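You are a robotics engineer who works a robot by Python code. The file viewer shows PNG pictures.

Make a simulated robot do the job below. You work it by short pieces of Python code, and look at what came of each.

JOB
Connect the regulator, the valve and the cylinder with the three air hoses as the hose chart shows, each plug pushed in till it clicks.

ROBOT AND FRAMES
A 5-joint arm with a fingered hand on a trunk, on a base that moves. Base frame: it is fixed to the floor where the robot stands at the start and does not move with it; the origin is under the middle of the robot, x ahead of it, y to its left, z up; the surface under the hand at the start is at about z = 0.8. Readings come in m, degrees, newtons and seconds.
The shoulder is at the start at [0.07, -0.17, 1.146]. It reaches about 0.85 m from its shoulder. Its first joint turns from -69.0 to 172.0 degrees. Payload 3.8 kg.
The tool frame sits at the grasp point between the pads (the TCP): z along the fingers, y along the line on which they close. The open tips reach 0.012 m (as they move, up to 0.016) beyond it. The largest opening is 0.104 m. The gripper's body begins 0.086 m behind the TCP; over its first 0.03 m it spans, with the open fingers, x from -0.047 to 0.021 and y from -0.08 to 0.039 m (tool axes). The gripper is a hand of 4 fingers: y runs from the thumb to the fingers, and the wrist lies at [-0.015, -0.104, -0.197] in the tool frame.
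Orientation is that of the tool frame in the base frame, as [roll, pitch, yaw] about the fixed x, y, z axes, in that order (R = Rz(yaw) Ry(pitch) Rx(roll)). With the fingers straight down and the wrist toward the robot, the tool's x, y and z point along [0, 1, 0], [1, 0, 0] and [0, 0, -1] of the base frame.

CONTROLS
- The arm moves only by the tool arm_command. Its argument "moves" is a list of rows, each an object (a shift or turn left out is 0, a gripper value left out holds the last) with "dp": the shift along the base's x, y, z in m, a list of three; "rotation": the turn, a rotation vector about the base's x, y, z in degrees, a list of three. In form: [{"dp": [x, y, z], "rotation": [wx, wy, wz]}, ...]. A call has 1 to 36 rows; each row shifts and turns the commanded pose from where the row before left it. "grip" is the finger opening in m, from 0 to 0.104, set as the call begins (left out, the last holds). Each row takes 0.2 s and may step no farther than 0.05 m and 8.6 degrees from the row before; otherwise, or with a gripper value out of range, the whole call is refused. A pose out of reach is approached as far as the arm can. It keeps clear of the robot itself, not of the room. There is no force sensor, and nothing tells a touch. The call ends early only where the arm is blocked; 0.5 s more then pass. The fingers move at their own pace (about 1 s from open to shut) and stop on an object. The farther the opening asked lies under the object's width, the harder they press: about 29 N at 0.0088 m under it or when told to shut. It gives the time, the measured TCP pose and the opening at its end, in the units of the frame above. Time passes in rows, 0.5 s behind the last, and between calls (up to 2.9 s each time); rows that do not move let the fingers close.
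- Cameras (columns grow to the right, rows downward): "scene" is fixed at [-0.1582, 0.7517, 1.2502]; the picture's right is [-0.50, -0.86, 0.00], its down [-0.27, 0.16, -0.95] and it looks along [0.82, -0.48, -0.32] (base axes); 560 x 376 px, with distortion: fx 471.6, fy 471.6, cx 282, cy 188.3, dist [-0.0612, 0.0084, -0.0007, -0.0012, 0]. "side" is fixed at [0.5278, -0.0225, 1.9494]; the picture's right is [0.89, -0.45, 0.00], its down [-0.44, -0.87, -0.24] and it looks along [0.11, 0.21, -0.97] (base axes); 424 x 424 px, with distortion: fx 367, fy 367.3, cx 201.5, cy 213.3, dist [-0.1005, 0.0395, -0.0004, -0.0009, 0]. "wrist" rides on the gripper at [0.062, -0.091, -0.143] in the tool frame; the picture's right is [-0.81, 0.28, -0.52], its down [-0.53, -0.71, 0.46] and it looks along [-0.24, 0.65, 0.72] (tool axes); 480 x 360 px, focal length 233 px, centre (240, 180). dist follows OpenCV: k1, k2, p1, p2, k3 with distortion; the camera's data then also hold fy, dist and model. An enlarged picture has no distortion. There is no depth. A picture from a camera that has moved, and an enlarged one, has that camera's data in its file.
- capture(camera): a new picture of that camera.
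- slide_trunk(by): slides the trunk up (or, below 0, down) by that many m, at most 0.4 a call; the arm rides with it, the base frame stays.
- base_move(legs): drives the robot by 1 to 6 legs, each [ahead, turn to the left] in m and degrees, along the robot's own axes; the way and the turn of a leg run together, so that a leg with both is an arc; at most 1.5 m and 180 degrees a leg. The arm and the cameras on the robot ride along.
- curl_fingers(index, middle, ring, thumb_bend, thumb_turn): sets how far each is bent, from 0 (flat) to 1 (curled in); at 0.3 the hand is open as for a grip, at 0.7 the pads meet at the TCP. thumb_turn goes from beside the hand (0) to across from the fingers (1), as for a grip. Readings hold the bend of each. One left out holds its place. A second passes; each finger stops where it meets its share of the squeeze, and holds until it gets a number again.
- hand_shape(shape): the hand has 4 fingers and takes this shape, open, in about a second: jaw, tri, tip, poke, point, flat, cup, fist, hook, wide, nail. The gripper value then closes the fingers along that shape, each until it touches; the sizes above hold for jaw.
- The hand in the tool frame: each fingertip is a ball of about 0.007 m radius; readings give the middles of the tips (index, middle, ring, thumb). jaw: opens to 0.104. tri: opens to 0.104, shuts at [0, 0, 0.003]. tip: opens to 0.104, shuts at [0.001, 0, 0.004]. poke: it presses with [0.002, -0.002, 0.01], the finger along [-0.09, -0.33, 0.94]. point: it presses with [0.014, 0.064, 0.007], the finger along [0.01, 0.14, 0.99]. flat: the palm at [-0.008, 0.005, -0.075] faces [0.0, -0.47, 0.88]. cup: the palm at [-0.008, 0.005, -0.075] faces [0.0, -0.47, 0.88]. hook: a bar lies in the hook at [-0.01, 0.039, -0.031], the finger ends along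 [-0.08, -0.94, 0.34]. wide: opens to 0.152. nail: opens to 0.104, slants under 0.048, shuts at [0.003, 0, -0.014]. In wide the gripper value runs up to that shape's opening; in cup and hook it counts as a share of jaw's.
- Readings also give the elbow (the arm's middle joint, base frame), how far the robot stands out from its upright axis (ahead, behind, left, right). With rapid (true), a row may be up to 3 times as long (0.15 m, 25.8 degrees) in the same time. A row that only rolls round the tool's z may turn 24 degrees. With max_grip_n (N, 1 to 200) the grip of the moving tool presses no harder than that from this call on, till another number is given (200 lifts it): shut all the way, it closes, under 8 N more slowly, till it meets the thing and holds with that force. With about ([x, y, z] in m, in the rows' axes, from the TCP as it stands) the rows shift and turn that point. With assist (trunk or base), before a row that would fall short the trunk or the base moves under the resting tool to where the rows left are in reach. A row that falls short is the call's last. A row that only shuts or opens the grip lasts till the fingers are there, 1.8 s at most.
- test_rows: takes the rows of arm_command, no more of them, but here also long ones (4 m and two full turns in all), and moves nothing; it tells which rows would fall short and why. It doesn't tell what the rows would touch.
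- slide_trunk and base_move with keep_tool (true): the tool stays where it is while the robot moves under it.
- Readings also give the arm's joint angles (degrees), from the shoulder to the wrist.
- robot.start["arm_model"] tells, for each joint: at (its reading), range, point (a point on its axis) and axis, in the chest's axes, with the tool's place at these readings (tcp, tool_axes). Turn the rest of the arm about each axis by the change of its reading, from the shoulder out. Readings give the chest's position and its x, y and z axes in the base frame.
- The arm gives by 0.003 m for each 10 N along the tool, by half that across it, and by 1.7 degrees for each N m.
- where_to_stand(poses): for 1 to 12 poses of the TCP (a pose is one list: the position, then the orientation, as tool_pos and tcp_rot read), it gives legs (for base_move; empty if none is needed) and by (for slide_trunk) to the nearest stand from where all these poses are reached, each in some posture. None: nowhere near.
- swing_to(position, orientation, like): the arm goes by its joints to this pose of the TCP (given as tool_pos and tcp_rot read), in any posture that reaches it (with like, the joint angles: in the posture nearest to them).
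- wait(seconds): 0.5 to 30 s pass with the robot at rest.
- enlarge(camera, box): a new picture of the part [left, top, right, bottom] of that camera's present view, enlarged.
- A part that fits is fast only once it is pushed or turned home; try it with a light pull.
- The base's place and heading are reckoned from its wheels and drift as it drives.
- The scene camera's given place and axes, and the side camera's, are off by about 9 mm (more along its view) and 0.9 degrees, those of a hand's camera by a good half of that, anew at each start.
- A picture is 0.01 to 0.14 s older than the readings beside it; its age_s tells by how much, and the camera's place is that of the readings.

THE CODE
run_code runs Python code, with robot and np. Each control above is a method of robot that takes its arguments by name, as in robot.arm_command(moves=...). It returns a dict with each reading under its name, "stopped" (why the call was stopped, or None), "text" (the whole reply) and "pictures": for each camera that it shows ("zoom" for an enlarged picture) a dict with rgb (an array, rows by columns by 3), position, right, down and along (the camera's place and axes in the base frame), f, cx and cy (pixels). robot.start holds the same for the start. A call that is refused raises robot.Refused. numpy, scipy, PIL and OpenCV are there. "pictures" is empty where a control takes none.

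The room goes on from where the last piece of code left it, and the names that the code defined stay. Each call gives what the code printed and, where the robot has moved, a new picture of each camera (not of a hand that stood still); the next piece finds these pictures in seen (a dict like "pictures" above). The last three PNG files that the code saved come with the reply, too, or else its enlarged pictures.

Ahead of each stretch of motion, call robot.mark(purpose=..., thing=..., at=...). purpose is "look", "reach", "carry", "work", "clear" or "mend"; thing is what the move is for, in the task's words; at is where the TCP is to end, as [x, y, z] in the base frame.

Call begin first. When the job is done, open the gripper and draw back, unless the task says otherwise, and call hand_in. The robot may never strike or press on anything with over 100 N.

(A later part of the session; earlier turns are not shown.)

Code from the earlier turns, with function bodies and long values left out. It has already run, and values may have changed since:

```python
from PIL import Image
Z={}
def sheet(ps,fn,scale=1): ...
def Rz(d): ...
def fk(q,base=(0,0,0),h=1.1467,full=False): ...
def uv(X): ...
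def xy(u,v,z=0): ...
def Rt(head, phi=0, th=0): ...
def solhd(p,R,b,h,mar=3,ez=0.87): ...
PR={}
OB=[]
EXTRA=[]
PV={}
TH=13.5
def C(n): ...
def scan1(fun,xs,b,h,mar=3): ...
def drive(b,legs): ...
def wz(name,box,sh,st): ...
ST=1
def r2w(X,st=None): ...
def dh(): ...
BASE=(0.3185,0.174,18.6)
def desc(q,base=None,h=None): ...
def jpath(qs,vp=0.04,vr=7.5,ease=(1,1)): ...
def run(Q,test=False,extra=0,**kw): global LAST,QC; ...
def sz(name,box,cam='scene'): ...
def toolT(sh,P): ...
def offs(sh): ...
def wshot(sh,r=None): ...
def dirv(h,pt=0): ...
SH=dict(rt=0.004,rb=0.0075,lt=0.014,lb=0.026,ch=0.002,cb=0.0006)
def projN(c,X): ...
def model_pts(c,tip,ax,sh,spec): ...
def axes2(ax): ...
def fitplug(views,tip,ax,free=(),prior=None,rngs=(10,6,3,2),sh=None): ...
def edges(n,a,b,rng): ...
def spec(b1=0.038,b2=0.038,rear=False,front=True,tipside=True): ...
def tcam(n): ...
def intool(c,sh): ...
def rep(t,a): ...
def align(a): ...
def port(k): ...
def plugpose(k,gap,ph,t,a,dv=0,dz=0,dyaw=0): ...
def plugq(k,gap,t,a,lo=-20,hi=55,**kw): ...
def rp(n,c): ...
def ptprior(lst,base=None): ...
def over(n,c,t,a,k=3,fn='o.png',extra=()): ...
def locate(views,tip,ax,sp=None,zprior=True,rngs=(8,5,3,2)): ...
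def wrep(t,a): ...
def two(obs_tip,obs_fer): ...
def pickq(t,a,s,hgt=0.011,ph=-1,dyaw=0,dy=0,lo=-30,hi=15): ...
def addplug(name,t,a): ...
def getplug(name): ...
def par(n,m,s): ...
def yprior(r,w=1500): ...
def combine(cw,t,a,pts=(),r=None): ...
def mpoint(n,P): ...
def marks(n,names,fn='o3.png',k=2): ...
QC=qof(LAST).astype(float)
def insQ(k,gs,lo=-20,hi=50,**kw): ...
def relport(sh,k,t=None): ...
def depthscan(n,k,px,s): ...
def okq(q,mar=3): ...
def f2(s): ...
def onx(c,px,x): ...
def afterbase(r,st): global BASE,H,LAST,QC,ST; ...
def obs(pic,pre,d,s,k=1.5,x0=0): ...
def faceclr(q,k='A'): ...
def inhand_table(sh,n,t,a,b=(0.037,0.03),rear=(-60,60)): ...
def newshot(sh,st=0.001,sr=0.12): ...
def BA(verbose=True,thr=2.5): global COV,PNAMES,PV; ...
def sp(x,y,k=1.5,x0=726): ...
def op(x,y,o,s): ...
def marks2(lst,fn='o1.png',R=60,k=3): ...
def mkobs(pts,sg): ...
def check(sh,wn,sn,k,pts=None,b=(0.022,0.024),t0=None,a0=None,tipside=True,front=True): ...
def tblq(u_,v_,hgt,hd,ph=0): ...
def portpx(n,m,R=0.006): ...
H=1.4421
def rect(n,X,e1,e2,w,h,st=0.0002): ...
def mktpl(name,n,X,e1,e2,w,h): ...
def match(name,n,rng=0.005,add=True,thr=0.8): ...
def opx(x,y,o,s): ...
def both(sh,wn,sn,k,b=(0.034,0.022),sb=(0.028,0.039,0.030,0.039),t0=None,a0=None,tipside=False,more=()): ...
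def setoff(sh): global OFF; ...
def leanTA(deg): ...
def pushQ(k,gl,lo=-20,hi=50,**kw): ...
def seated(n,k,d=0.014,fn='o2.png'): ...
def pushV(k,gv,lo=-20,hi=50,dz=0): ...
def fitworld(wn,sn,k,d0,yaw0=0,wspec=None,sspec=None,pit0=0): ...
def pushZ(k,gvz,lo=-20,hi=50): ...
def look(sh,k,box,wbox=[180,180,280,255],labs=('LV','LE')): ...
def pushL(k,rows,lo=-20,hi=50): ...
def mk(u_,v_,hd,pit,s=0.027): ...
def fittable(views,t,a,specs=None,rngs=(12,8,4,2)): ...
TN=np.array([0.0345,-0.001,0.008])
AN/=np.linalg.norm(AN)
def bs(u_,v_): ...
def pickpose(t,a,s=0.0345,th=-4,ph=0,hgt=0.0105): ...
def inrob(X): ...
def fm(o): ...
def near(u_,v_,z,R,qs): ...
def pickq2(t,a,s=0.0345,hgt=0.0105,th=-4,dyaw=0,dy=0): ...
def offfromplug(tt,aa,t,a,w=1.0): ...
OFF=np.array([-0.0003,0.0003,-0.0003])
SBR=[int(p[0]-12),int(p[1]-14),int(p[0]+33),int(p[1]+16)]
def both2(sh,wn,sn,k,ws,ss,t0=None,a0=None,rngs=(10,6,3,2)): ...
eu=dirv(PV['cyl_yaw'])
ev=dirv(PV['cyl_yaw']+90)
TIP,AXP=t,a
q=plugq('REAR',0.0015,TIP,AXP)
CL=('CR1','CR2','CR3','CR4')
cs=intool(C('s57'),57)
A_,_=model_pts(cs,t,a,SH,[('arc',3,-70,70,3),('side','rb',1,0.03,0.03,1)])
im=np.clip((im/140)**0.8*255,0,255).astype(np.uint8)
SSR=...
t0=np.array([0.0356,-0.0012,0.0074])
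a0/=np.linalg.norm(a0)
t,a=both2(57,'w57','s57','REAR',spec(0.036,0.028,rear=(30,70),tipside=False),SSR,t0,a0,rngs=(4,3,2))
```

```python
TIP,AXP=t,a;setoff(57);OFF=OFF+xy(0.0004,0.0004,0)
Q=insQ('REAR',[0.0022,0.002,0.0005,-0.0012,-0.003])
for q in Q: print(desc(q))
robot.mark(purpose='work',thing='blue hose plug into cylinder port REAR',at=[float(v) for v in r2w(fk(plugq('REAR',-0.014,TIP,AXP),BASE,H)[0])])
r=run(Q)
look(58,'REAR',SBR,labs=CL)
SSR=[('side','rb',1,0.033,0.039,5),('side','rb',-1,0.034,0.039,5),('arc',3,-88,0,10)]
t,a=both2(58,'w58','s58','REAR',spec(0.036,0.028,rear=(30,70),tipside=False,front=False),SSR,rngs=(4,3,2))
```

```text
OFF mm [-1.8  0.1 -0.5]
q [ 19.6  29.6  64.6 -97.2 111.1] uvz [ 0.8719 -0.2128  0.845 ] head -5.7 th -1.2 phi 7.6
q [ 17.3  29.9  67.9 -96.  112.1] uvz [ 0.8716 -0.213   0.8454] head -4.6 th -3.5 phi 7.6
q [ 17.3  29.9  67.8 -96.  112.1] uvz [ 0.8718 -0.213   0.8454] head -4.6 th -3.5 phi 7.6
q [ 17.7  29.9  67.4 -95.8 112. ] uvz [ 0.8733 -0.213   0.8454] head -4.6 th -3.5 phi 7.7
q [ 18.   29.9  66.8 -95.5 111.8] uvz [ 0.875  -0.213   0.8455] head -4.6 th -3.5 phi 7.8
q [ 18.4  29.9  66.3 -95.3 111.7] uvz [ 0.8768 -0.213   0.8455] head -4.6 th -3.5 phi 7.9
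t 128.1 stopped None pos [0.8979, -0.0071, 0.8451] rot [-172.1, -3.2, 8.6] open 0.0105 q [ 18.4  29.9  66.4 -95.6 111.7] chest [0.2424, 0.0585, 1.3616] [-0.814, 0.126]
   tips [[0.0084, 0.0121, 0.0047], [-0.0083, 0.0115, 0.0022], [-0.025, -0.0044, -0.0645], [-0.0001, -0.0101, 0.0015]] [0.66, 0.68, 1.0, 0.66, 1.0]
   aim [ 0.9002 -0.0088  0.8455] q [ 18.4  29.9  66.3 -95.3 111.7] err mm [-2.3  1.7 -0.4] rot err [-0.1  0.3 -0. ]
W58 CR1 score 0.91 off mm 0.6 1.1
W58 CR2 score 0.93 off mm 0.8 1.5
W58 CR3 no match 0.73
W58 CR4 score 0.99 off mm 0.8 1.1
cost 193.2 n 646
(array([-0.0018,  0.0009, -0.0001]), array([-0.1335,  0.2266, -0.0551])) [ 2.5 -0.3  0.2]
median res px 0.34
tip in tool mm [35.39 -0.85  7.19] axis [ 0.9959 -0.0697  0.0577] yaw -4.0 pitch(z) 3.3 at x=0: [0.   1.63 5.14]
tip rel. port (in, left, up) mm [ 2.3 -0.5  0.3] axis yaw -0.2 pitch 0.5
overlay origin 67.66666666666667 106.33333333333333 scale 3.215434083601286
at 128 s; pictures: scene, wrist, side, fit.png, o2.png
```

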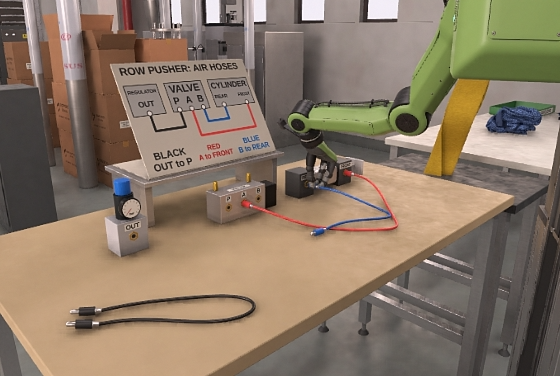

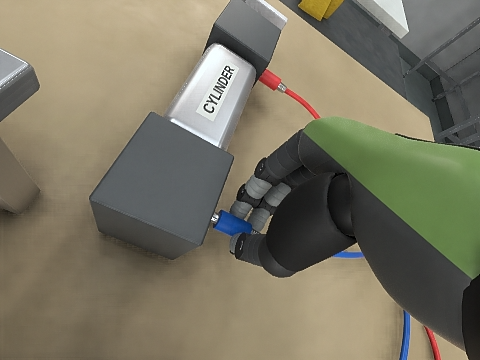

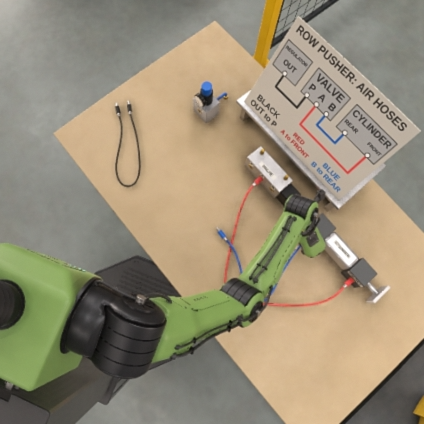

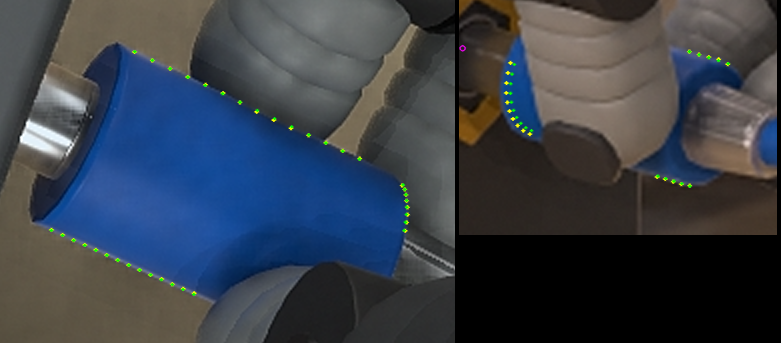

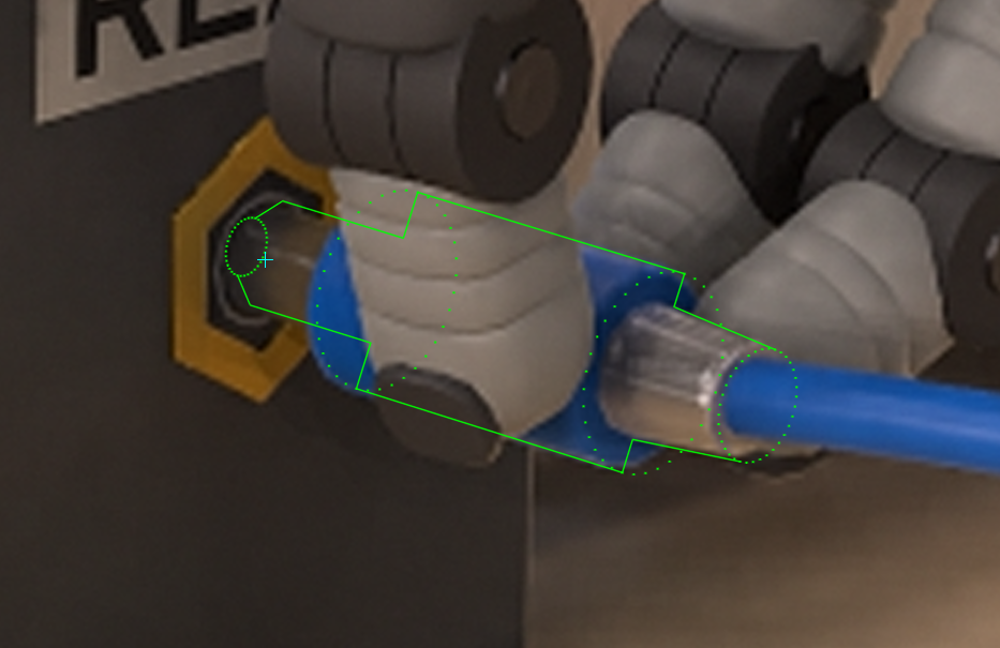

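```python
TIP=(TIP+t)/2;AXP=(AXP+a)/2;AXP/=np.linalg.norm(AXP)
r=run(pushL('REAR',[(-0.0055,0,0,0.2),(-0.008,0,0,0.4)]))
Q=pushL('REAR',[(-0.008,0,0,0.4),(-0.0105,0.0002,0.0002,0.6),(-0.013,0.0005,0.0004,0.8),(-0.016,0.0008,0.0006,1),(-0.019,0.001,0.0008,1.2)])
r=run(Q,grip=0,max_grip_n=26)
look(59,'REAR',SBR,labs=CL)
WS=[('side','rb',1,0.026,0.038,10),('side','rb',-1,0.024,0.028,6),('arc',5,50,80,6)];SS=[('side','rb',1,0.034,0.039,6),('side','rb',-1,0.035,0.039,5)]
tw,aw=fitworld('w59','s59','REAR',0.009,0,WS,SS,pit0=1)
p_,R_=toolT(59,PV);rep(R_.T@(tw-p_),R_.T@aw);seated('w59','REAR',fn='o1.png')
```

```text
t 128.8 stopped None pos [0.9014, -0.006, 0.844] rot [-171.7, -3.3, 8.5] open 0.0105 q [ 19.2  29.8  64.9 -94.8 111.4] chest [0.2402, 0.0594, 1.3622] [-0.814, 0.126]
   tips [[0.0084, 0.0121, 0.0047], [-0.0083, 0.0115, 0.0022], [-0.025, -0.0044, -0.0645], [-0.0014, -0.0118, 0.0023]] [0.66, 0.68, 1.0, 0.66, 1.0]
   aim [ 0.9053 -0.0072  0.8457] q [ 19.5  29.9  64.7 -94.5 111.2] err mm [-3.9  1.2 -1.7] rot err [ 0.   0.2 -0.1]
t 130.2 stopped None pos [0.9093, -0.0056, 0.8442] rot [-171.1, -4.0, 8.0] open 0.0085 q [ 20.9  29.8  62.2 -93.1 111.3] chest [0.2378, 0.0574, 1.362] [-0.814, 0.126]
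   tips [[0.0072, 0.0126, 0.0042], [-0.0115, 0.0107, 0.0024], [-0.0254, -0.0042, -0.0657], [-0.0044, -0.0096, 0.0014]] [0.66, 0.67, 1.0, 0.67, 1.0]
   aim [ 0.9157 -0.0038  0.8465] q [ 21.3  29.9  62.1 -92.7 110.9] err mm [-6.4 -1.8 -2.3] rot err [-0.1  0.2 -0.5]
W59 CR1 score 0.83 off mm 0.2 -0.9
W59 CR2 score 0.87 off mm 0.2 -0.4
W59 CR3 no match 0.52
W59 CR4 score 0.95 off mm 0.1 -1.0
cost 196.4 n 652
(array([-0.0066, -0.0025, -0.0023]), array([-0.1834,  0.3182, -0.3585])) [13.2 -1.3 -0.5]
median res px 0.24
tip rel. port [ 9.7 -1.1  0.2] yaw 0.1 pitch 2.4
overlay origin 46.666666666666664 100.0 scale 3.2292787944025836
tip in tool mm [32.03 -1.    6.29] axis [ 0.9956 -0.0847  0.0382] yaw -4.9 pitch(z) 2.2 at x=0: [0.   1.73 5.06]
overlay origin 0.0 34.666666666666664 scale 2.083333333333333
at 130 s; pictures: scene, wrist, side, fit.png, o2.png, o1.png
```

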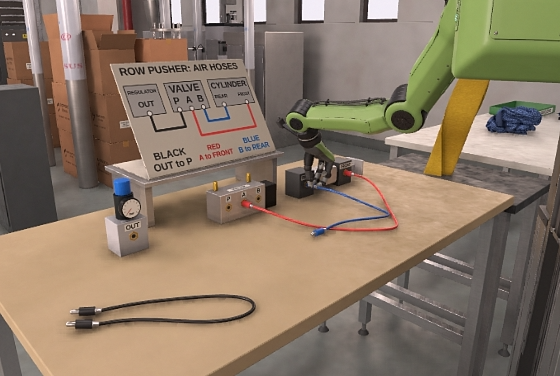

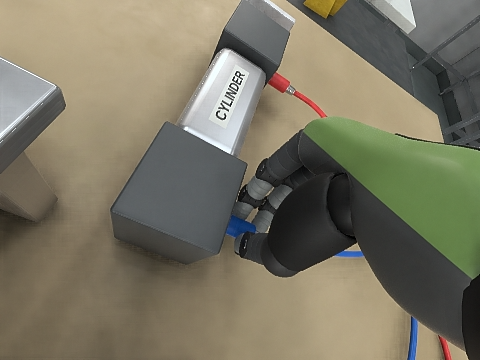

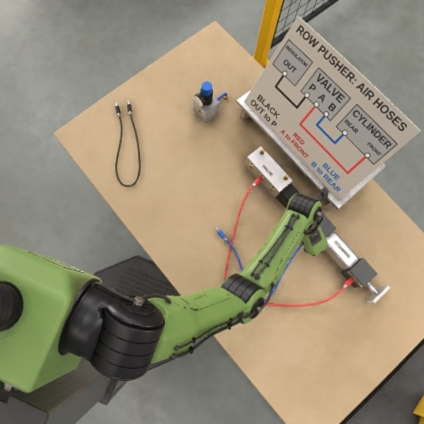

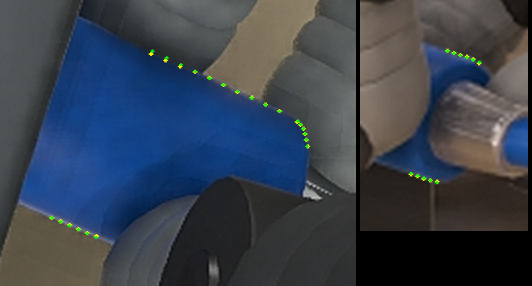

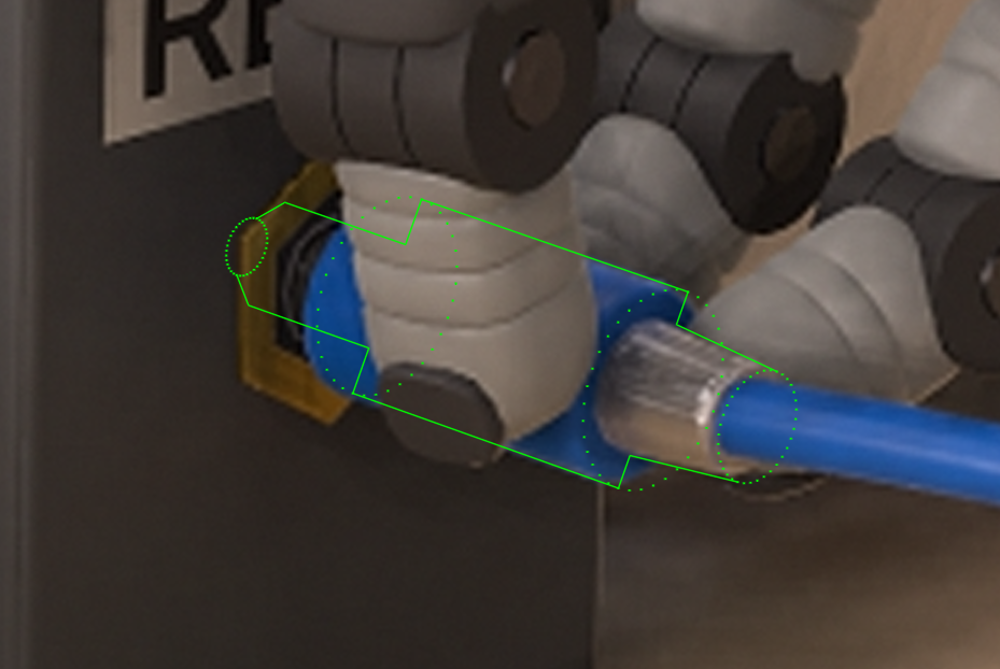

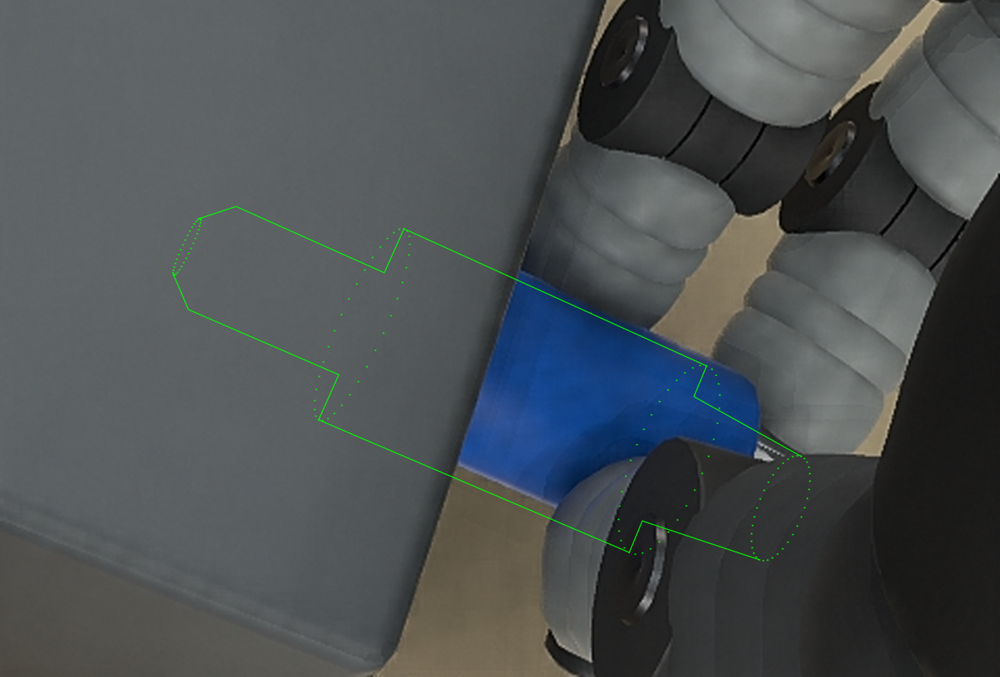

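```python
Q=pushL('REAR',[(-0.0205,0.0011,0.0013,1.3),(-0.022,0.0012,0.0016,1.4),(-0.0235,0.0013,0.0018,1.5),(-0.025,0.0013,0.0018,1.5)])
r=run(Q)
look(60,'REAR',SBR,labs=CL)
seated('s60','REAR');seated('w60','REAR',fn='o1.png')
```

```text
t 131.3 stopped None pos [0.915, -0.0035, 0.8463] rot [-171.0, -3.8, 8.2] open 0.0084 q [ 22.   29.8  60.7 -92.6 110.8] chest [0.238, 0.0576, 1.362] [-0.814, 0.126]
   tips [[0.0072, 0.0126, 0.0042], [-0.0115, 0.0107, 0.0024], [-0.0254, -0.0042, -0.0657], [-0.0044, -0.0096, 0.0014]] [0.66, 0.67, 1.0, 0.67, 1.0]
   aim [ 0.9215 -0.0023  0.8475] q [ 22.5  29.9  60.5 -91.8 110.6] err mm [-6.5 -1.2 -1.2] rot err [-0.4  0.6 -0.2]
W60 CR1 no match 0.34
W60 CR2 no match 0.78
W60 CR3 no match 0.33
W60 CR4 score 0.93 off mm 0.2 1.3
cost 197.3 n 654
(array([-0.0073, -0.0027, -0.0029]), array([-0.4312,  0.6409, -0.2769])) [18.4 -1.3 -0.1]
overlay origin 30.333333333333332 98.0 scale 3.2362459546925564
overlay origin 2.6666666666666665 50.333333333333336 scale 2.094972067039106
at 131 s; pictures: scene, wrist, side, o2.png, o1.png
```

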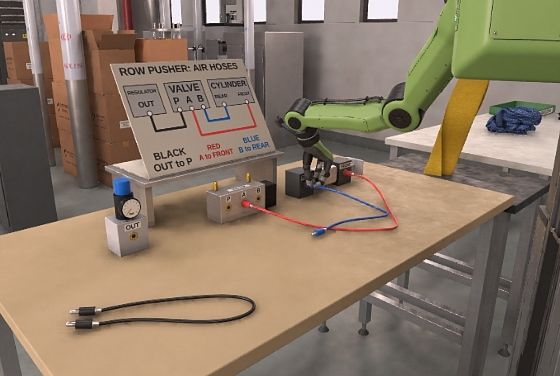

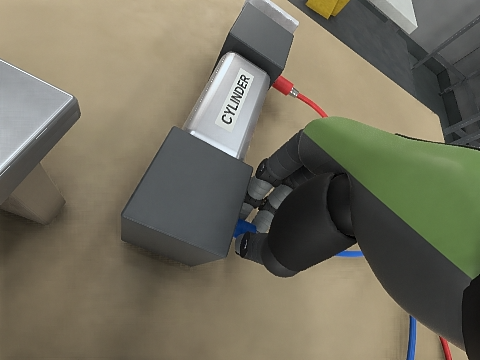

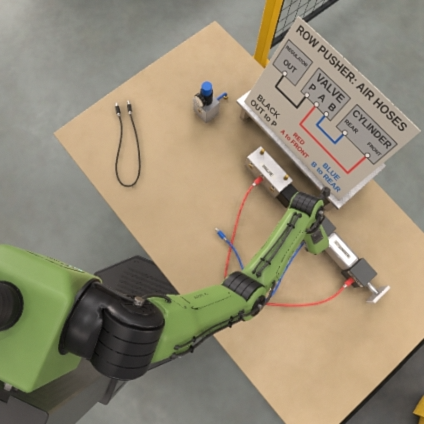

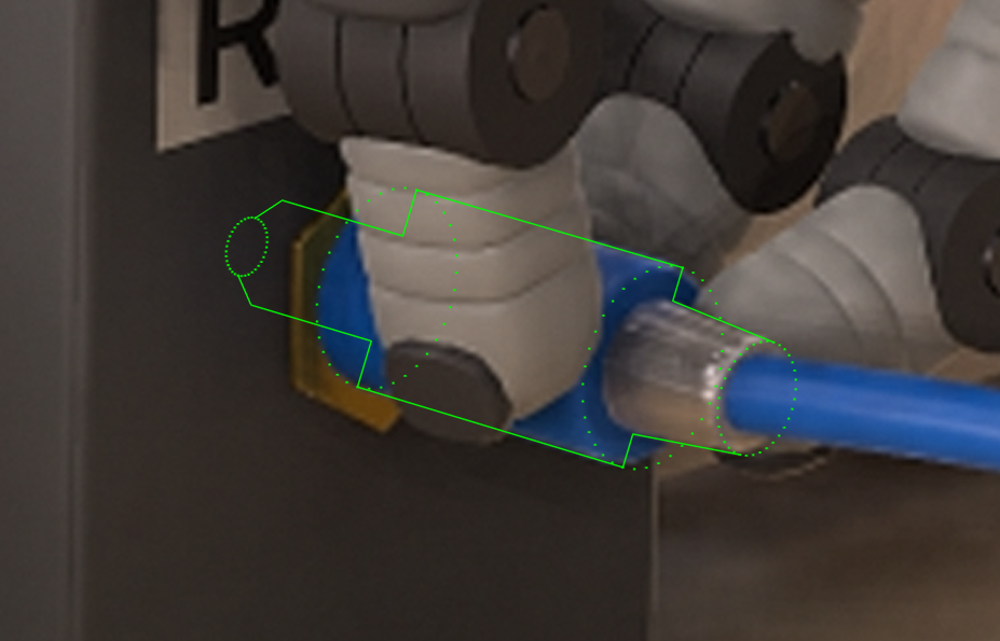

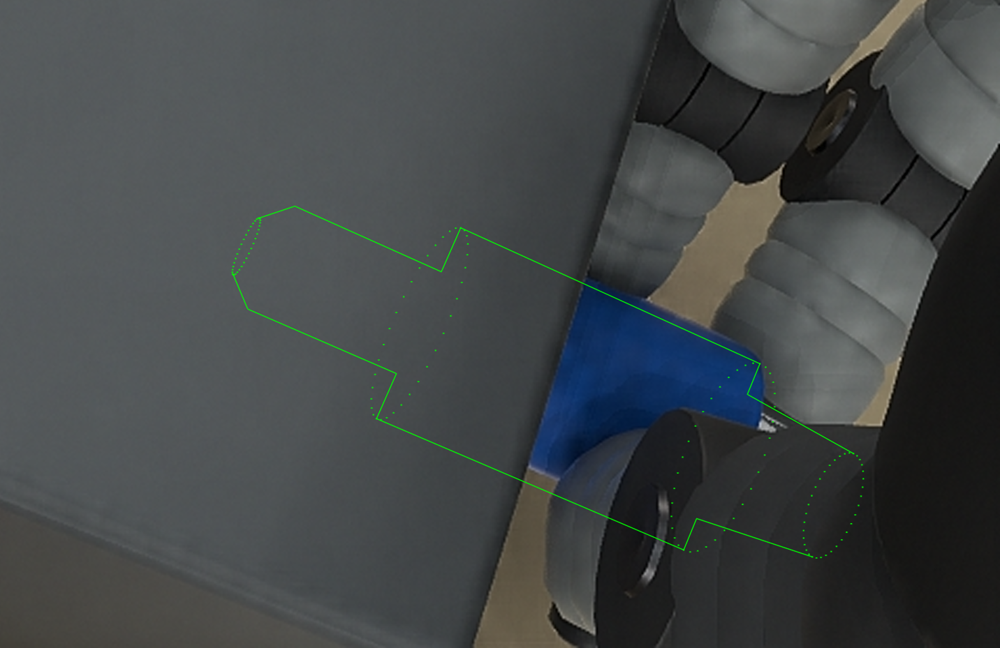

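```python
Q=pushL('REAR',[(-0.021,0.0008,0.0012,1.5),(-0.017,0.0003,0.0006,1.5),(-0.0135,0.0,0.0,1.5),(-0.0105,0,-0.0003,1.5)])
r=run(Q,grip=0,max_grip_n=15)
sz('s61',SBR);seated('s61','REAR')
sz('sb2',[298,216,343,246]);sz('vb2',[205,215,250,260],'side');sheet([Z['sb2'],Z['vb2']],'c.png')
```

```text
t 132.6 stopped None pos [0.9103, -0.0046, 0.8466] rot [-171.5, -4.8, 8.9] open 0.0066 q [ 19.3  30.1  65.  -93.5 111.8] chest [0.2433, 0.059, 1.3617] [-0.814, 0.126]
   tips [[0.0096, 0.0115, 0.0051], [-0.0098, 0.0107, 0.0031], [-0.0254, -0.0042, -0.0657], [-0.0007, -0.0108, 0.0032]] [0.65, 0.68, 1.0, 0.67, 1.0]
   aim [ 0.9077 -0.0066  0.8453] q [ 19.2  29.9  64.9 -93.7 112. ] err mm [2.6 2.  1.3] rot err [ 0.1 -0.2  0.5]
overlay origin 30.333333333333332 98.0 scale 3.2362459546925564
at 133 s; pictures: scene, wrist, side, o2.png, c.png
```

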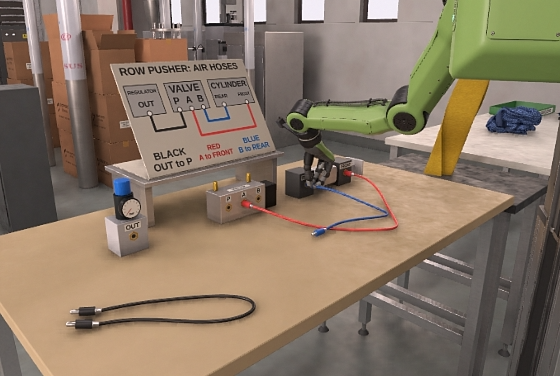

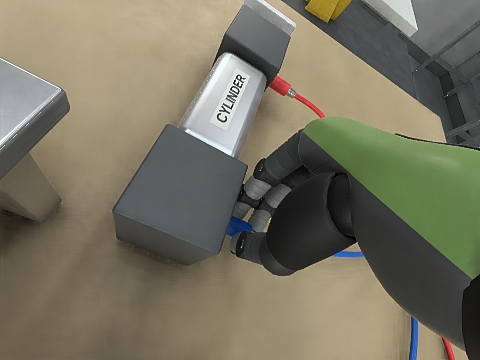

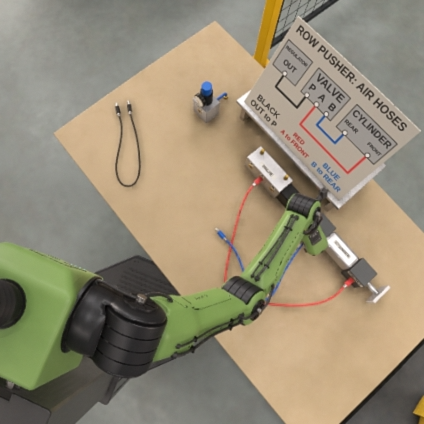

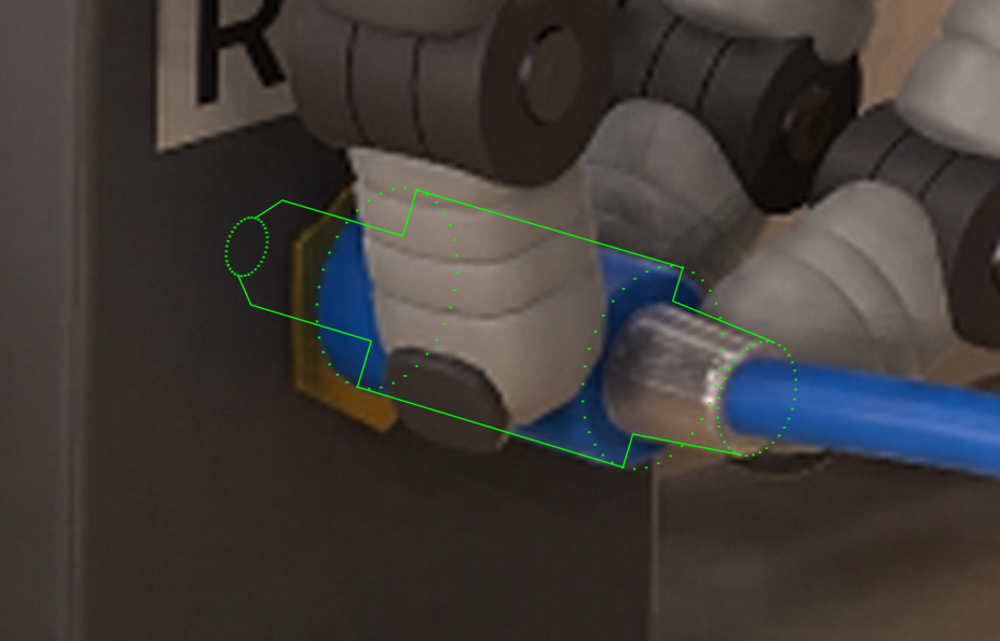

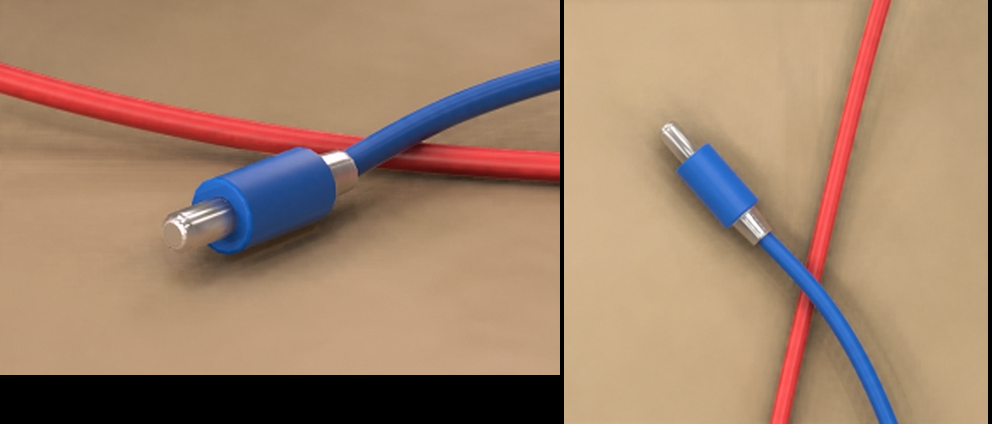

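```python
t,a=two([('sb2',(174,234)),('vb2',(668-564,127))],[('sb2',(349,169)),('vb2',(762-564,238))])
FS2=[('side','rb',1,0.016,0.038,12),('side','rb',-1,0.016,0.038,12),('side','rt',1,0.003,0.011,5),('side','rt',-1,0.003,0.011,5),('arc',5,-60,60,8)]
B2=fittable(['sb2','vb2'],t,a,specs=[FS2,FS2+[('arc',3,-60,60,8)]],rngs=(6,4,2))
print(uv(r2w(np.r_[BASE[:2],0])),BASE[2]+dh()-TH)
for h in(1.30,1.33,1.36,1.40):
  for b in[(0.252,0.004),(0.2,-0.02),(0.15,-0.05),(0.25,-0.08),(0.2,-0.08),(0.25,-0.15),(0.2,-0.15)]:
    print(h,b,fm(solhd(*pickpose(*B2,th=-2),bs(*b),h)),'B',fm(solhd(*plugpose('B',0.02,8,TN,AN),bs(*b),h)),fm(solhd(*plugpose('B',-0.027,8,TN,AN),bs(*b),h)))
```

```text
len 0.04939906803730579 miss [0. 0.] [0.0005 0.0005]
tip uvz [ 0.6972 -0.0013  0.8086] head 89.3 pitch 0.9
median res px 0.2
tip uvz [ 0.6963 -0.0004  0.8093] head 91.5 pitch 2.3
body centre [ 0.697  -0.0274  0.8082] height 0.0072
[0.2517 0.0034 0.    ] 28.458191802678833
1.3 (0.252, 0.004) [] B [] [(43, [23, 29, 74, -112, 121])]
1.3 (0.2, -0.02) [] B [(45, [24, 29, 72, -112, 123])] [(47, [31, 32, 57, -104, 120])]
1.3 (0.15, -0.05) [(40, [-9, 26, 109, -72, 50])] B [(50, [33, 32, 54, -104, 122])] [(55, [42, 38, 32, -91, 119])]
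1.3 (0.25, -0.08) [] B [] []
1.3 (0.2, -0.08) [] B [] [(52, [33, 32, 53, -104, 124])]
1.3 (0.25, -0.15) [] B [] []
1.3 (0.2, -0.15) [(68, [-33, 46, 119, -78, 96])] B [(56, [30, 29, 62, -112, 131])] [(59, [38, 33, 45, -103, 128])]
1.33 (0.252, 0.004) [] B [] [(44, [22, 29, 69, -106, 123])]
1.33 (0.2, -0.02) [] B [(46, [23, 29, 67, -106, 124])] [(48, [31, 32, 51, -98, 121])]
1.33 (0.15, -0.05) [(45, [-15, 31, 105, -65, 59]), (68, [-51, 62, 109, -56, 117])] B [(51, [33, 32, 48, -98, 123])] []
1.33 (0.25, -0.08) [] B [] [(51, [25, 28, 64, -107, 128])]
1.33 (0.2, -0.08) [] B [(51, [25, 28, 63, -107, 128])] [(53, [33, 32, 46, -98, 125])]
1.33 (0.25, -0.15) [] B [] [(57, [29, 28, 58, -107, 132])]
1.33 (0.2, -0.15) [] B [(57, [30, 28, 57, -106, 132])] [(60, [38, 33, 37, -96, 129])]
1.36 (0.252, 0.004) [] B [(43, [14, 26, 77, -107, 127])] [(45, [21, 28, 64, -101, 124])]
1.36 (0.2, -0.02) [] B [(47, [23, 28, 61, -101, 125])] [(49, [31, 32, 43, -91, 122])]
1.36 (0.15, -0.05) [] B [(52, [33, 32, 40, -91, 124])] []
1.36 (0.25, -0.08) [] B [(51, [17, 25, 72, -108, 133])] [(52, [25, 28, 58, -102, 129])]
1.36 (0.2, -0.08) [] B [(52, [25, 28, 57, -101, 129])] [(55, [34, 32, 38, -91, 126])]
1.36 (0.25, -0.15) [] B [(56, [22, 24, 66, -108, 137])] [(58, [29, 27, 51, -101, 133])]
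1.36 (0.2, -0.15) [] B [(58, [30, 28, 50, -100, 133])] [(62, [40, 33, 26, -87, 129])]
1.4 (0.252, 0.004) [] B [(45, [13, 26, 69, -99, 129])] [(46, [21, 28, 55, -93, 126])]
1.4 (0.2, -0.02) [] B [(48, [23, 28, 52, -92, 127])] [(52, [34, 32, 28, -80, 124])]
1.4 (0.15, -0.05) [] B [(56, [37, 33, 22, -78, 125])] []
1.4 (0.25, -0.08) [] B [(52, [17, 25, 64, -101, 134])] [(53, [25, 27, 48, -93, 131])]
1.4 (0.2, -0.08) [] B [(53, [26, 28, 47, -92, 131])] [(59, [38, 33, 19, -77, 127])]
1.4 (0.25, -0.15) [] B [(58, [22, 24, 57, -100, 138])] [(60, [31, 27, 39, -91, 134])]
1.4 (0.2, -0.15) [] B [(60, [31, 28, 38, -90, 134])] []
at 133 s; pictures: fit.png
```

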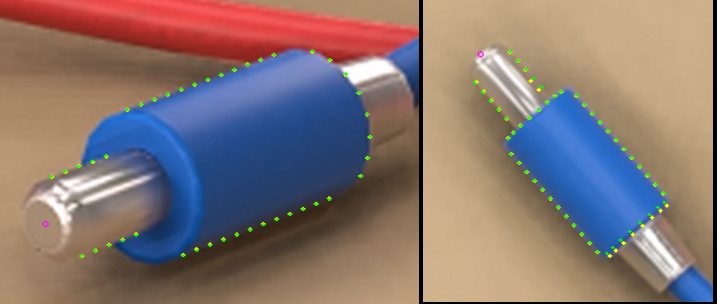

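```python
def phi_pick(P,b,hd,h,th):
    p,R=pickpose(*P,th=th);hk=np.degrees(np.arctan2(P[1][1],P[1][0]))-dh()
    s=scan1(lambda ph:(p,Rt(hk,ph,th)),np.arange(-21,22,3),(b[0],b[1],hd+TH-dh()),h,2);return [(round(float(x),1),q.round().astype(int).tolist()) for x,q in s]
def phi_port(k,g,b,hd,h,t=None,a=None):
    s=scan1(lambda ph:plugpose(k,g,ph,TN if t is None else t,AN if a is None else a),np.arange(-12,31,3),(b[0],b[1],hd+TH-dh()),h,2);return [(round(float(x),1),q.round().astype(int).tolist()) for x,q in s]
for h in(1.30,1.33,1.36):
  for d in(0.06,0.09,0.12):
    b=bs(0.252-0.879*d,0.004-0.477*d)
    for hd in(40,50,60):
        print(h,d,hd,'pick',phi_pick(B2,b,hd,h,-5),'B',phi_port('B',0.02,b,hd,h),phi_port('B',-0.027,b,hd,h))
```

```text
1.3 0.06 40 pick [(-0.4, [-21, 30, 118, -68, 59])] B [(13.9, [27, 25, 71, -109, 120])] [(15.9, [36, 26, 55, -100, 117])]
1.3 0.06 50 pick [(-0.2, [-35, 46, 120, -64, 84])] B [] [(5.3, [30, 34, 56, -105, 121])]
1.3 0.06 60 pick [(3.2, [-55, 67, 120, -59, 119])] B [] [(-6.4, [24, 41, 53, -108, 126])]
1.3 0.09 40 pick [(-1.4, [-16, 29, 114, -67, 56])] B [(16.1, [33, 24, 62, -104, 119])] [(19.0, [44, 25, 41, -93, 115])]
1.3 0.09 50 pick [(-2.1, [-30, 44, 116, -64, 80])] B [(5.3, [27, 33, 63, -109, 123])] [(9.1, [37, 34, 45, -98, 119])]
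1.3 0.09 60 pick [(0.0, [-49, 63, 117, -60, 112])] B [(-6.8, [21, 40, 59, -112, 128])] [(-1.8, [31, 41, 43, -101, 123])]
1.3 0.12 40 pick [(-2.2, [-11, 27, 109, -67, 53])] B [(18.6, [40, 24, 50, -98, 117])] [(24.4, [58, 25, 15, -77, 112])]
1.3 0.12 50 pick [(-3.7, [-24, 42, 112, -63, 77])] B [(8.5, [34, 32, 53, -103, 122])] [(14.2, [47, 34, 28, -87, 116])]
1.3 0.12 60 pick [(-2.7, [-43, 60, 114, -60, 107])] B [(-2.8, [28, 40, 50, -106, 125])] [(4.4, [41, 42, 28, -91, 120])]
1.33 0.06 40 pick [(1.3, [-20, 28, 112, -64, 56])] B [(14.6, [27, 24, 66, -103, 121])] [(16.7, [37, 25, 48, -94, 117])]
1.33 0.06 50 pick [(1.3, [-32, 41, 114, -60, 79])] B [(3.5, [21, 32, 66, -108, 126])] [(6.5, [30, 33, 50, -98, 122])]
1.33 0.06 60 pick [(3.7, [-48, 56, 115, -56, 106])] B [(-8.8, [16, 38, 62, -112, 131])] [(-4.7, [25, 40, 47, -101, 126])]
1.33 0.09 40 pick [(0.3, [-15, 26, 108, -63, 54])] B [(16.8, [33, 23, 56, -98, 119])] [(20.1, [46, 25, 32, -85, 115])]
1.33 0.09 50 pick [(-0.4, [-27, 40, 110, -60, 76])] B [(6.3, [27, 31, 57, -103, 124])] [(10.5, [39, 33, 37, -90, 120])]
1.33 0.09 60 pick [(1.1, [-43, 54, 111, -56, 103])] B [(-5.3, [22, 38, 53, -106, 129])] [(0.2, [33, 40, 35, -93, 124])]
1.33 0.12 40 pick [(-0.5, [-10, 25, 103, -63, 51])] B [(19.3, [40, 23, 43, -91, 118])] []
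1.33 0.12 50 pick [(-2.0, [-22, 38, 106, -60, 73])] B [(9.5, [34, 31, 46, -96, 122])] []
1.33 0.12 60 pick [(-1.3, [-38, 52, 108, -56, 99])] B [(-1.2, [29, 38, 43, -99, 126])] []
1.36 0.06 40 pick [(2.7, [-19, 25, 106, -60, 54])] B [(15.4, [27, 23, 60, -97, 121])] [(17.8, [38, 24, 40, -86, 118])]
1.36 0.06 50 pick [(2.7, [-30, 37, 108, -57, 75])] B [(4.7, [21, 30, 60, -102, 127])] [(7.9, [32, 32, 43, -91, 123])]
1.36 0.06 60 pick [(4.5, [-44, 48, 108, -53, 98])] B [(-7.0, [16, 36, 56, -105, 132])] [(-2.6, [26, 38, 39, -94, 127])]
1.36 0.09 40 pick [(1.8, [-14, 24, 102, -59, 52])] B [(17.6, [34, 23, 49, -91, 120])] []
1.36 0.09 50 pick [(1.1, [-25, 36, 104, -56, 73])] B [(7.5, [28, 30, 51, -96, 125])] [(12.7, [42, 32, 25, -81, 119])]
1.36 0.09 60 pick [(2.2, [-39, 48, 105, -53, 95])] B [(-3.5, [23, 37, 47, -99, 130])] [(3.2, [36, 39, 24, -83, 123])]
1.36 0.12 40 pick [(1.0, [-9, 23, 97, -59, 50])] B [(20.5, [43, 22, 34, -83, 118])] []
1.36 0.12 50 pick [(-0.4, [-20, 35, 100, -56, 70])] B [(11.0, [36, 30, 38, -89, 123])] []
1.36 0.12 60 pick [(0.1, [-34, 47, 102, -53, 92])] B [(0.9, [31, 37, 35, -91, 127])] []
at 133 s; pictures: none, as the robot has not moved
```

```python
e=drive(BASE,[[-0.07,20]]);hd=e[2]+dh()-TH;print(uv(r2w(np.r_[e[:2],0])),hd)
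print('pick',phi_pick(B2,e[:2],hd,H,-5),'B',phi_port('B',0.02,e[:2],hd,H),phi_port('B',-0.027,e[:2],hd,H))
pc,Rc=fk(QC,BASE,H)
q1=near(0.876,-0.211,0.868,Rc,QC);q2=near(0.79,-0.17,0.90,Rz(12)@Rc,q1)
Q=[QC,QC]+list(jpath([QC,q1,q2],vp=0.04,vr=6))
for q in Q: print(desc(q))
print(desc(q2,e))
robot.mark(purpose='clear',thing='blue hose plug in cylinder port REAR',at=[float(v) for v in r2w(fk(q2,BASE,H)[0])])
r=run(Q,grip=0.027,max_grip_n=12)
sz('s62',SBR);seated('s62','REAR')
G=B2[0]-B2[1]*0.0345
robot.mark(purpose='reach',thing='second blue hose plug',at=[float(G[0]),float(G[1]),0.812])
r=robot.base_move(legs=[[-0.07,20]]);afterbase(r,6);PR['st6_a']=(PR['st6_a'][0],2.0)+tuple(PR['st6_a'][2:]);print(desc(QC))
wshot(62);sheet([Z['W62']],'c.png',2)
```

```text
[ 0.1972 -0.0399  0.    ] 48.45819180267883
pick [(3.0, [-25, 33, 107, -59, 69])] B [(8.0, [24, 28, 59, -100, 126])] [(11.1, [35, 30, 40, -89, 122])]
q [ 19.2  29.9  64.9 -93.7 112. ] uvz [ 0.8843 -0.2129  0.8453] head -4.8 th -4.6 phi 8.5
q [ 19.2  29.9  64.9 -93.7 112. ] uvz [ 0.8843 -0.2129  0.8453] head -4.8 th -4.6 phi 8.5
q [ 19.2  29.9  64.9 -93.7 112. ] uvz [ 0.8843 -0.2129  0.8453] head -4.8 th -4.6 phi 8.5
q [ 18.5  30.4  67.9 -96.4 112.2] uvz [ 0.8814 -0.2134  0.856 ] head -5.0 th -4.5 phi 7.8
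q [  16.3   30.8   74.9 -101.1  112.4] uvz [ 0.8717 -0.2066  0.8738] head -4.1 th -4.8 phi 7.1
q [  12.    30.7   85.2 -106.3  112.1] uvz [ 0.8486 -0.1929  0.8898] head -1.2 th -5.0 phi 6.6
q [   7.    30.5   94.4 -109.6  111.2] uvz [ 0.8203 -0.1815  0.8975] head 2.5 th -4.8 phi 6.4
q [   3.4   30.2  100.2 -110.7  110.4] uvz [ 0.7998 -0.1738  0.8996] head 5.6 th -4.7 phi 6.5
q [   1.6   30.   102.8 -110.9  109.9] uvz [ 0.79 -0.17  0.9 ] head 7.2 th -4.7 phi 6.8
q [   1.6   30.   102.8 -110.9  109.9] uvz [ 0.7623 -0.0187  0.9   ] head 27.2 th -4.7 phi 6.8
t 135.3 stopped None pos [0.8038, 0.014, 0.9] rot [-173.4, -4.7, 20.6] open 0.0288 q [   1.4   30.1  103.  -110.8  110. ] chest [0.2406, 0.0597, 1.3614] [-0.814, 0.126]
   tips [[0.0083, 0.0196, 0.0044], [-0.0088, 0.0203, 0.0022], [-0.0253, -0.0068, -0.0557], [-0.0001, -0.0219, 0.0031]] [0.6, 0.6, 0.95, 0.59, 1.0]
   aim [0.806  0.0136 0.9   ] q [   1.6   30.   102.8 -110.9  109.9] err mm [-2.2  0.4  0. ] rot err [-0.2 -0.   0.1]
overlay origin 30.333333333333332 98.0 scale 3.2362459546925564
t 136.8 stopped None pos [0.7449, 0.1513, 0.8987] rot [-173.3, -4.6, 40.2] open 0.0288 q [   1.5   30.   103.  -110.9  109.9] chest [0.2002, 0.0061, 1.3603] [-0.814, 0.126]
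   tips [[0.0083, 0.0196, 0.0044], [-0.0088, 0.0203, 0.0022], [-0.0253, -0.0068, -0.0557], [-0.0001, -0.0219, 0.0031]] [0.6, 0.6, 0.95, 0.59, 1.0]
[0.1982, 0.0066, 61.4] [[0.4799, 0.8773, -0.0007], [-0.8773, 0.4799, 0.0007], [0.0009, 0.0003, 1.0]]
BASE (0.2002, 0.0061, 61.32049112680674) 1.3603 FK-read [ 0.9005  1.0668 -0.0665]
q [   1.5   30.   103.  -110.9  109.9] uvz [ 0.7632 -0.0211  0.8986] head 26.9 th -4.7 phi 6.8
at 137 s; pictures: scene, wrist, side, o2.png, c.png
```

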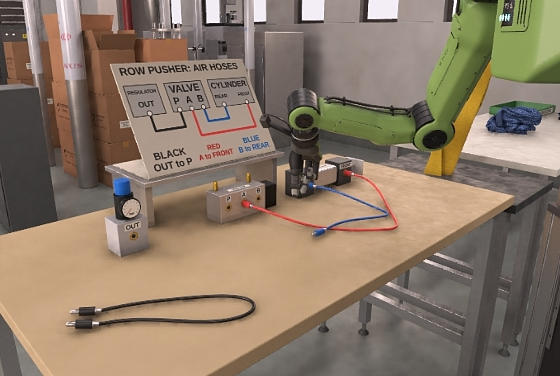

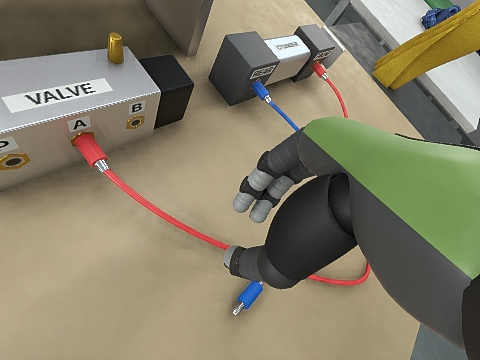

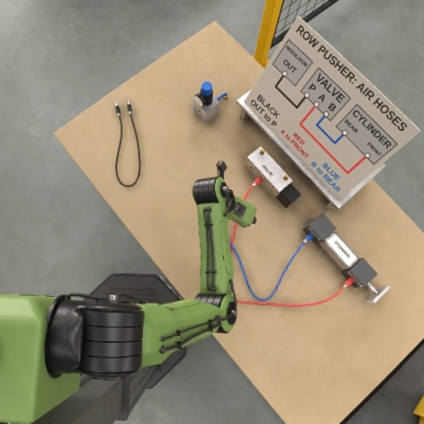

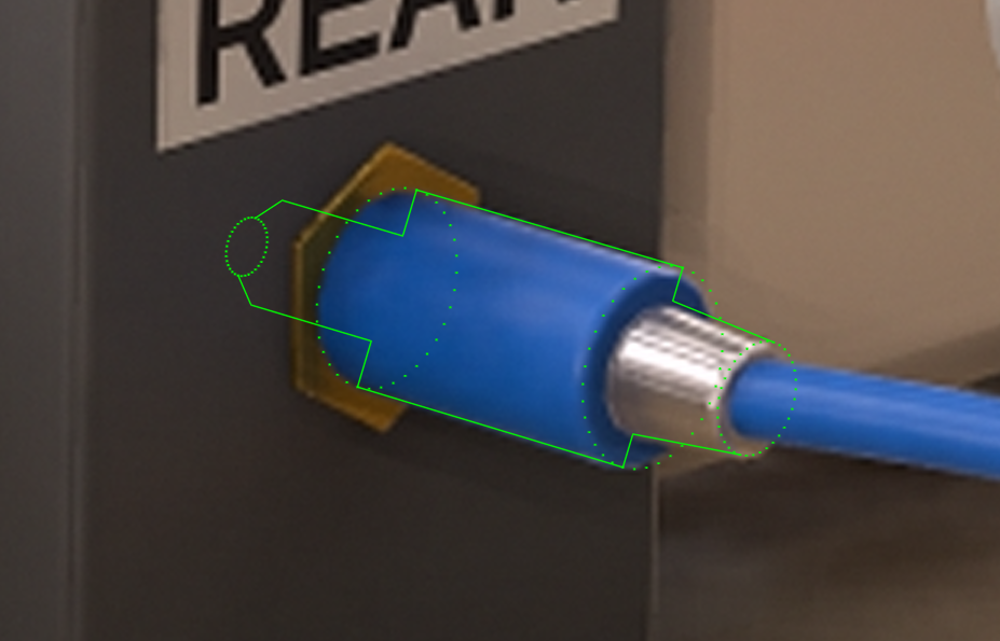

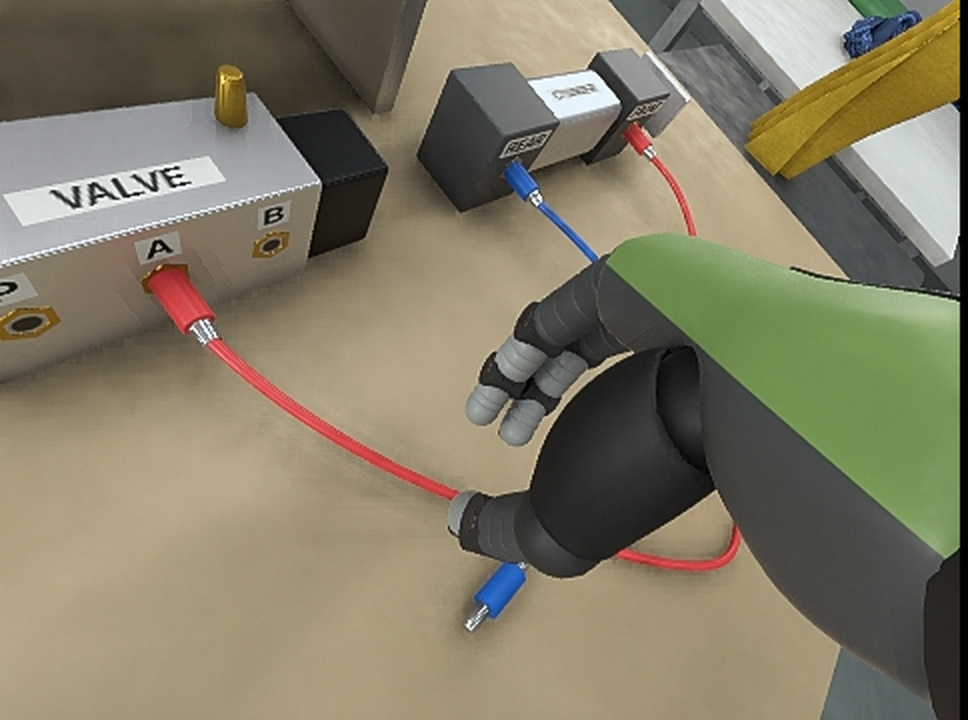

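```python
n0=len(OB)
obs('W62','',{'val:P':(27,323),'val:B':(271,245),'cyl:R:bfl':(461,211),'cyl:R:tbl':(450,69)},0.7,k=2);BA()
del OB[n0:]
wz('w62v',[0,95,150,185],62,ST)
for m in('val:P','val:B'): OB.append(('w62v',m,portpx('w62v',m),0.5))
match('LV','W62');match('LE','W62')
obs('W62','',{'cyl:R:bfl':(461,211),'cyl:R:tbl':(450,69)},0.8,k=2)
BA();print([round(PV[f'st6_{k}'],4) for k in 'xya'],offs(62),uv(r2w(np.r_[BASE[:2],0])),BASE[2]+dh()-TH)
sz('sb3',[298,216,343,246]);wz('w62b',[215,265,295,325],62,ST)
over('w62b',C('w62b'),*B2,k=2,fn='o1.png');over('sb3',C('sb3'),*B2,fn='o2.png')
```

```text
cost 199.5 n 662
w62v val:P score 4.76 offset mm -0.0 -0.6 r 4.4 [ 42.9 249.8]
w62v val:B score 4.37 offset mm -0.2 -1.4 r 4.6 [433.8 124.3]
W62 LV score 0.91 off mm -0.3 0.5
W62 LE score 0.89 off mm -0.3 0.6
cost 204.4 n 666
[np.float64(0.0), np.float64(0.0043), np.float64(0.6685)] (array([-0.0003, -0.0016,  0.001 ]), array([-0.025 ,  0.0158,  0.0361])) [ 0.1971 -0.0366  0.    ] 48.489006411707564
overlay origin 19.0 0.0 scale 2.2222222222222223
overlay origin 78.33333333333333 76.0 scale 2.8089887640449436
at 137 s; pictures: o1.png, o2.png
```

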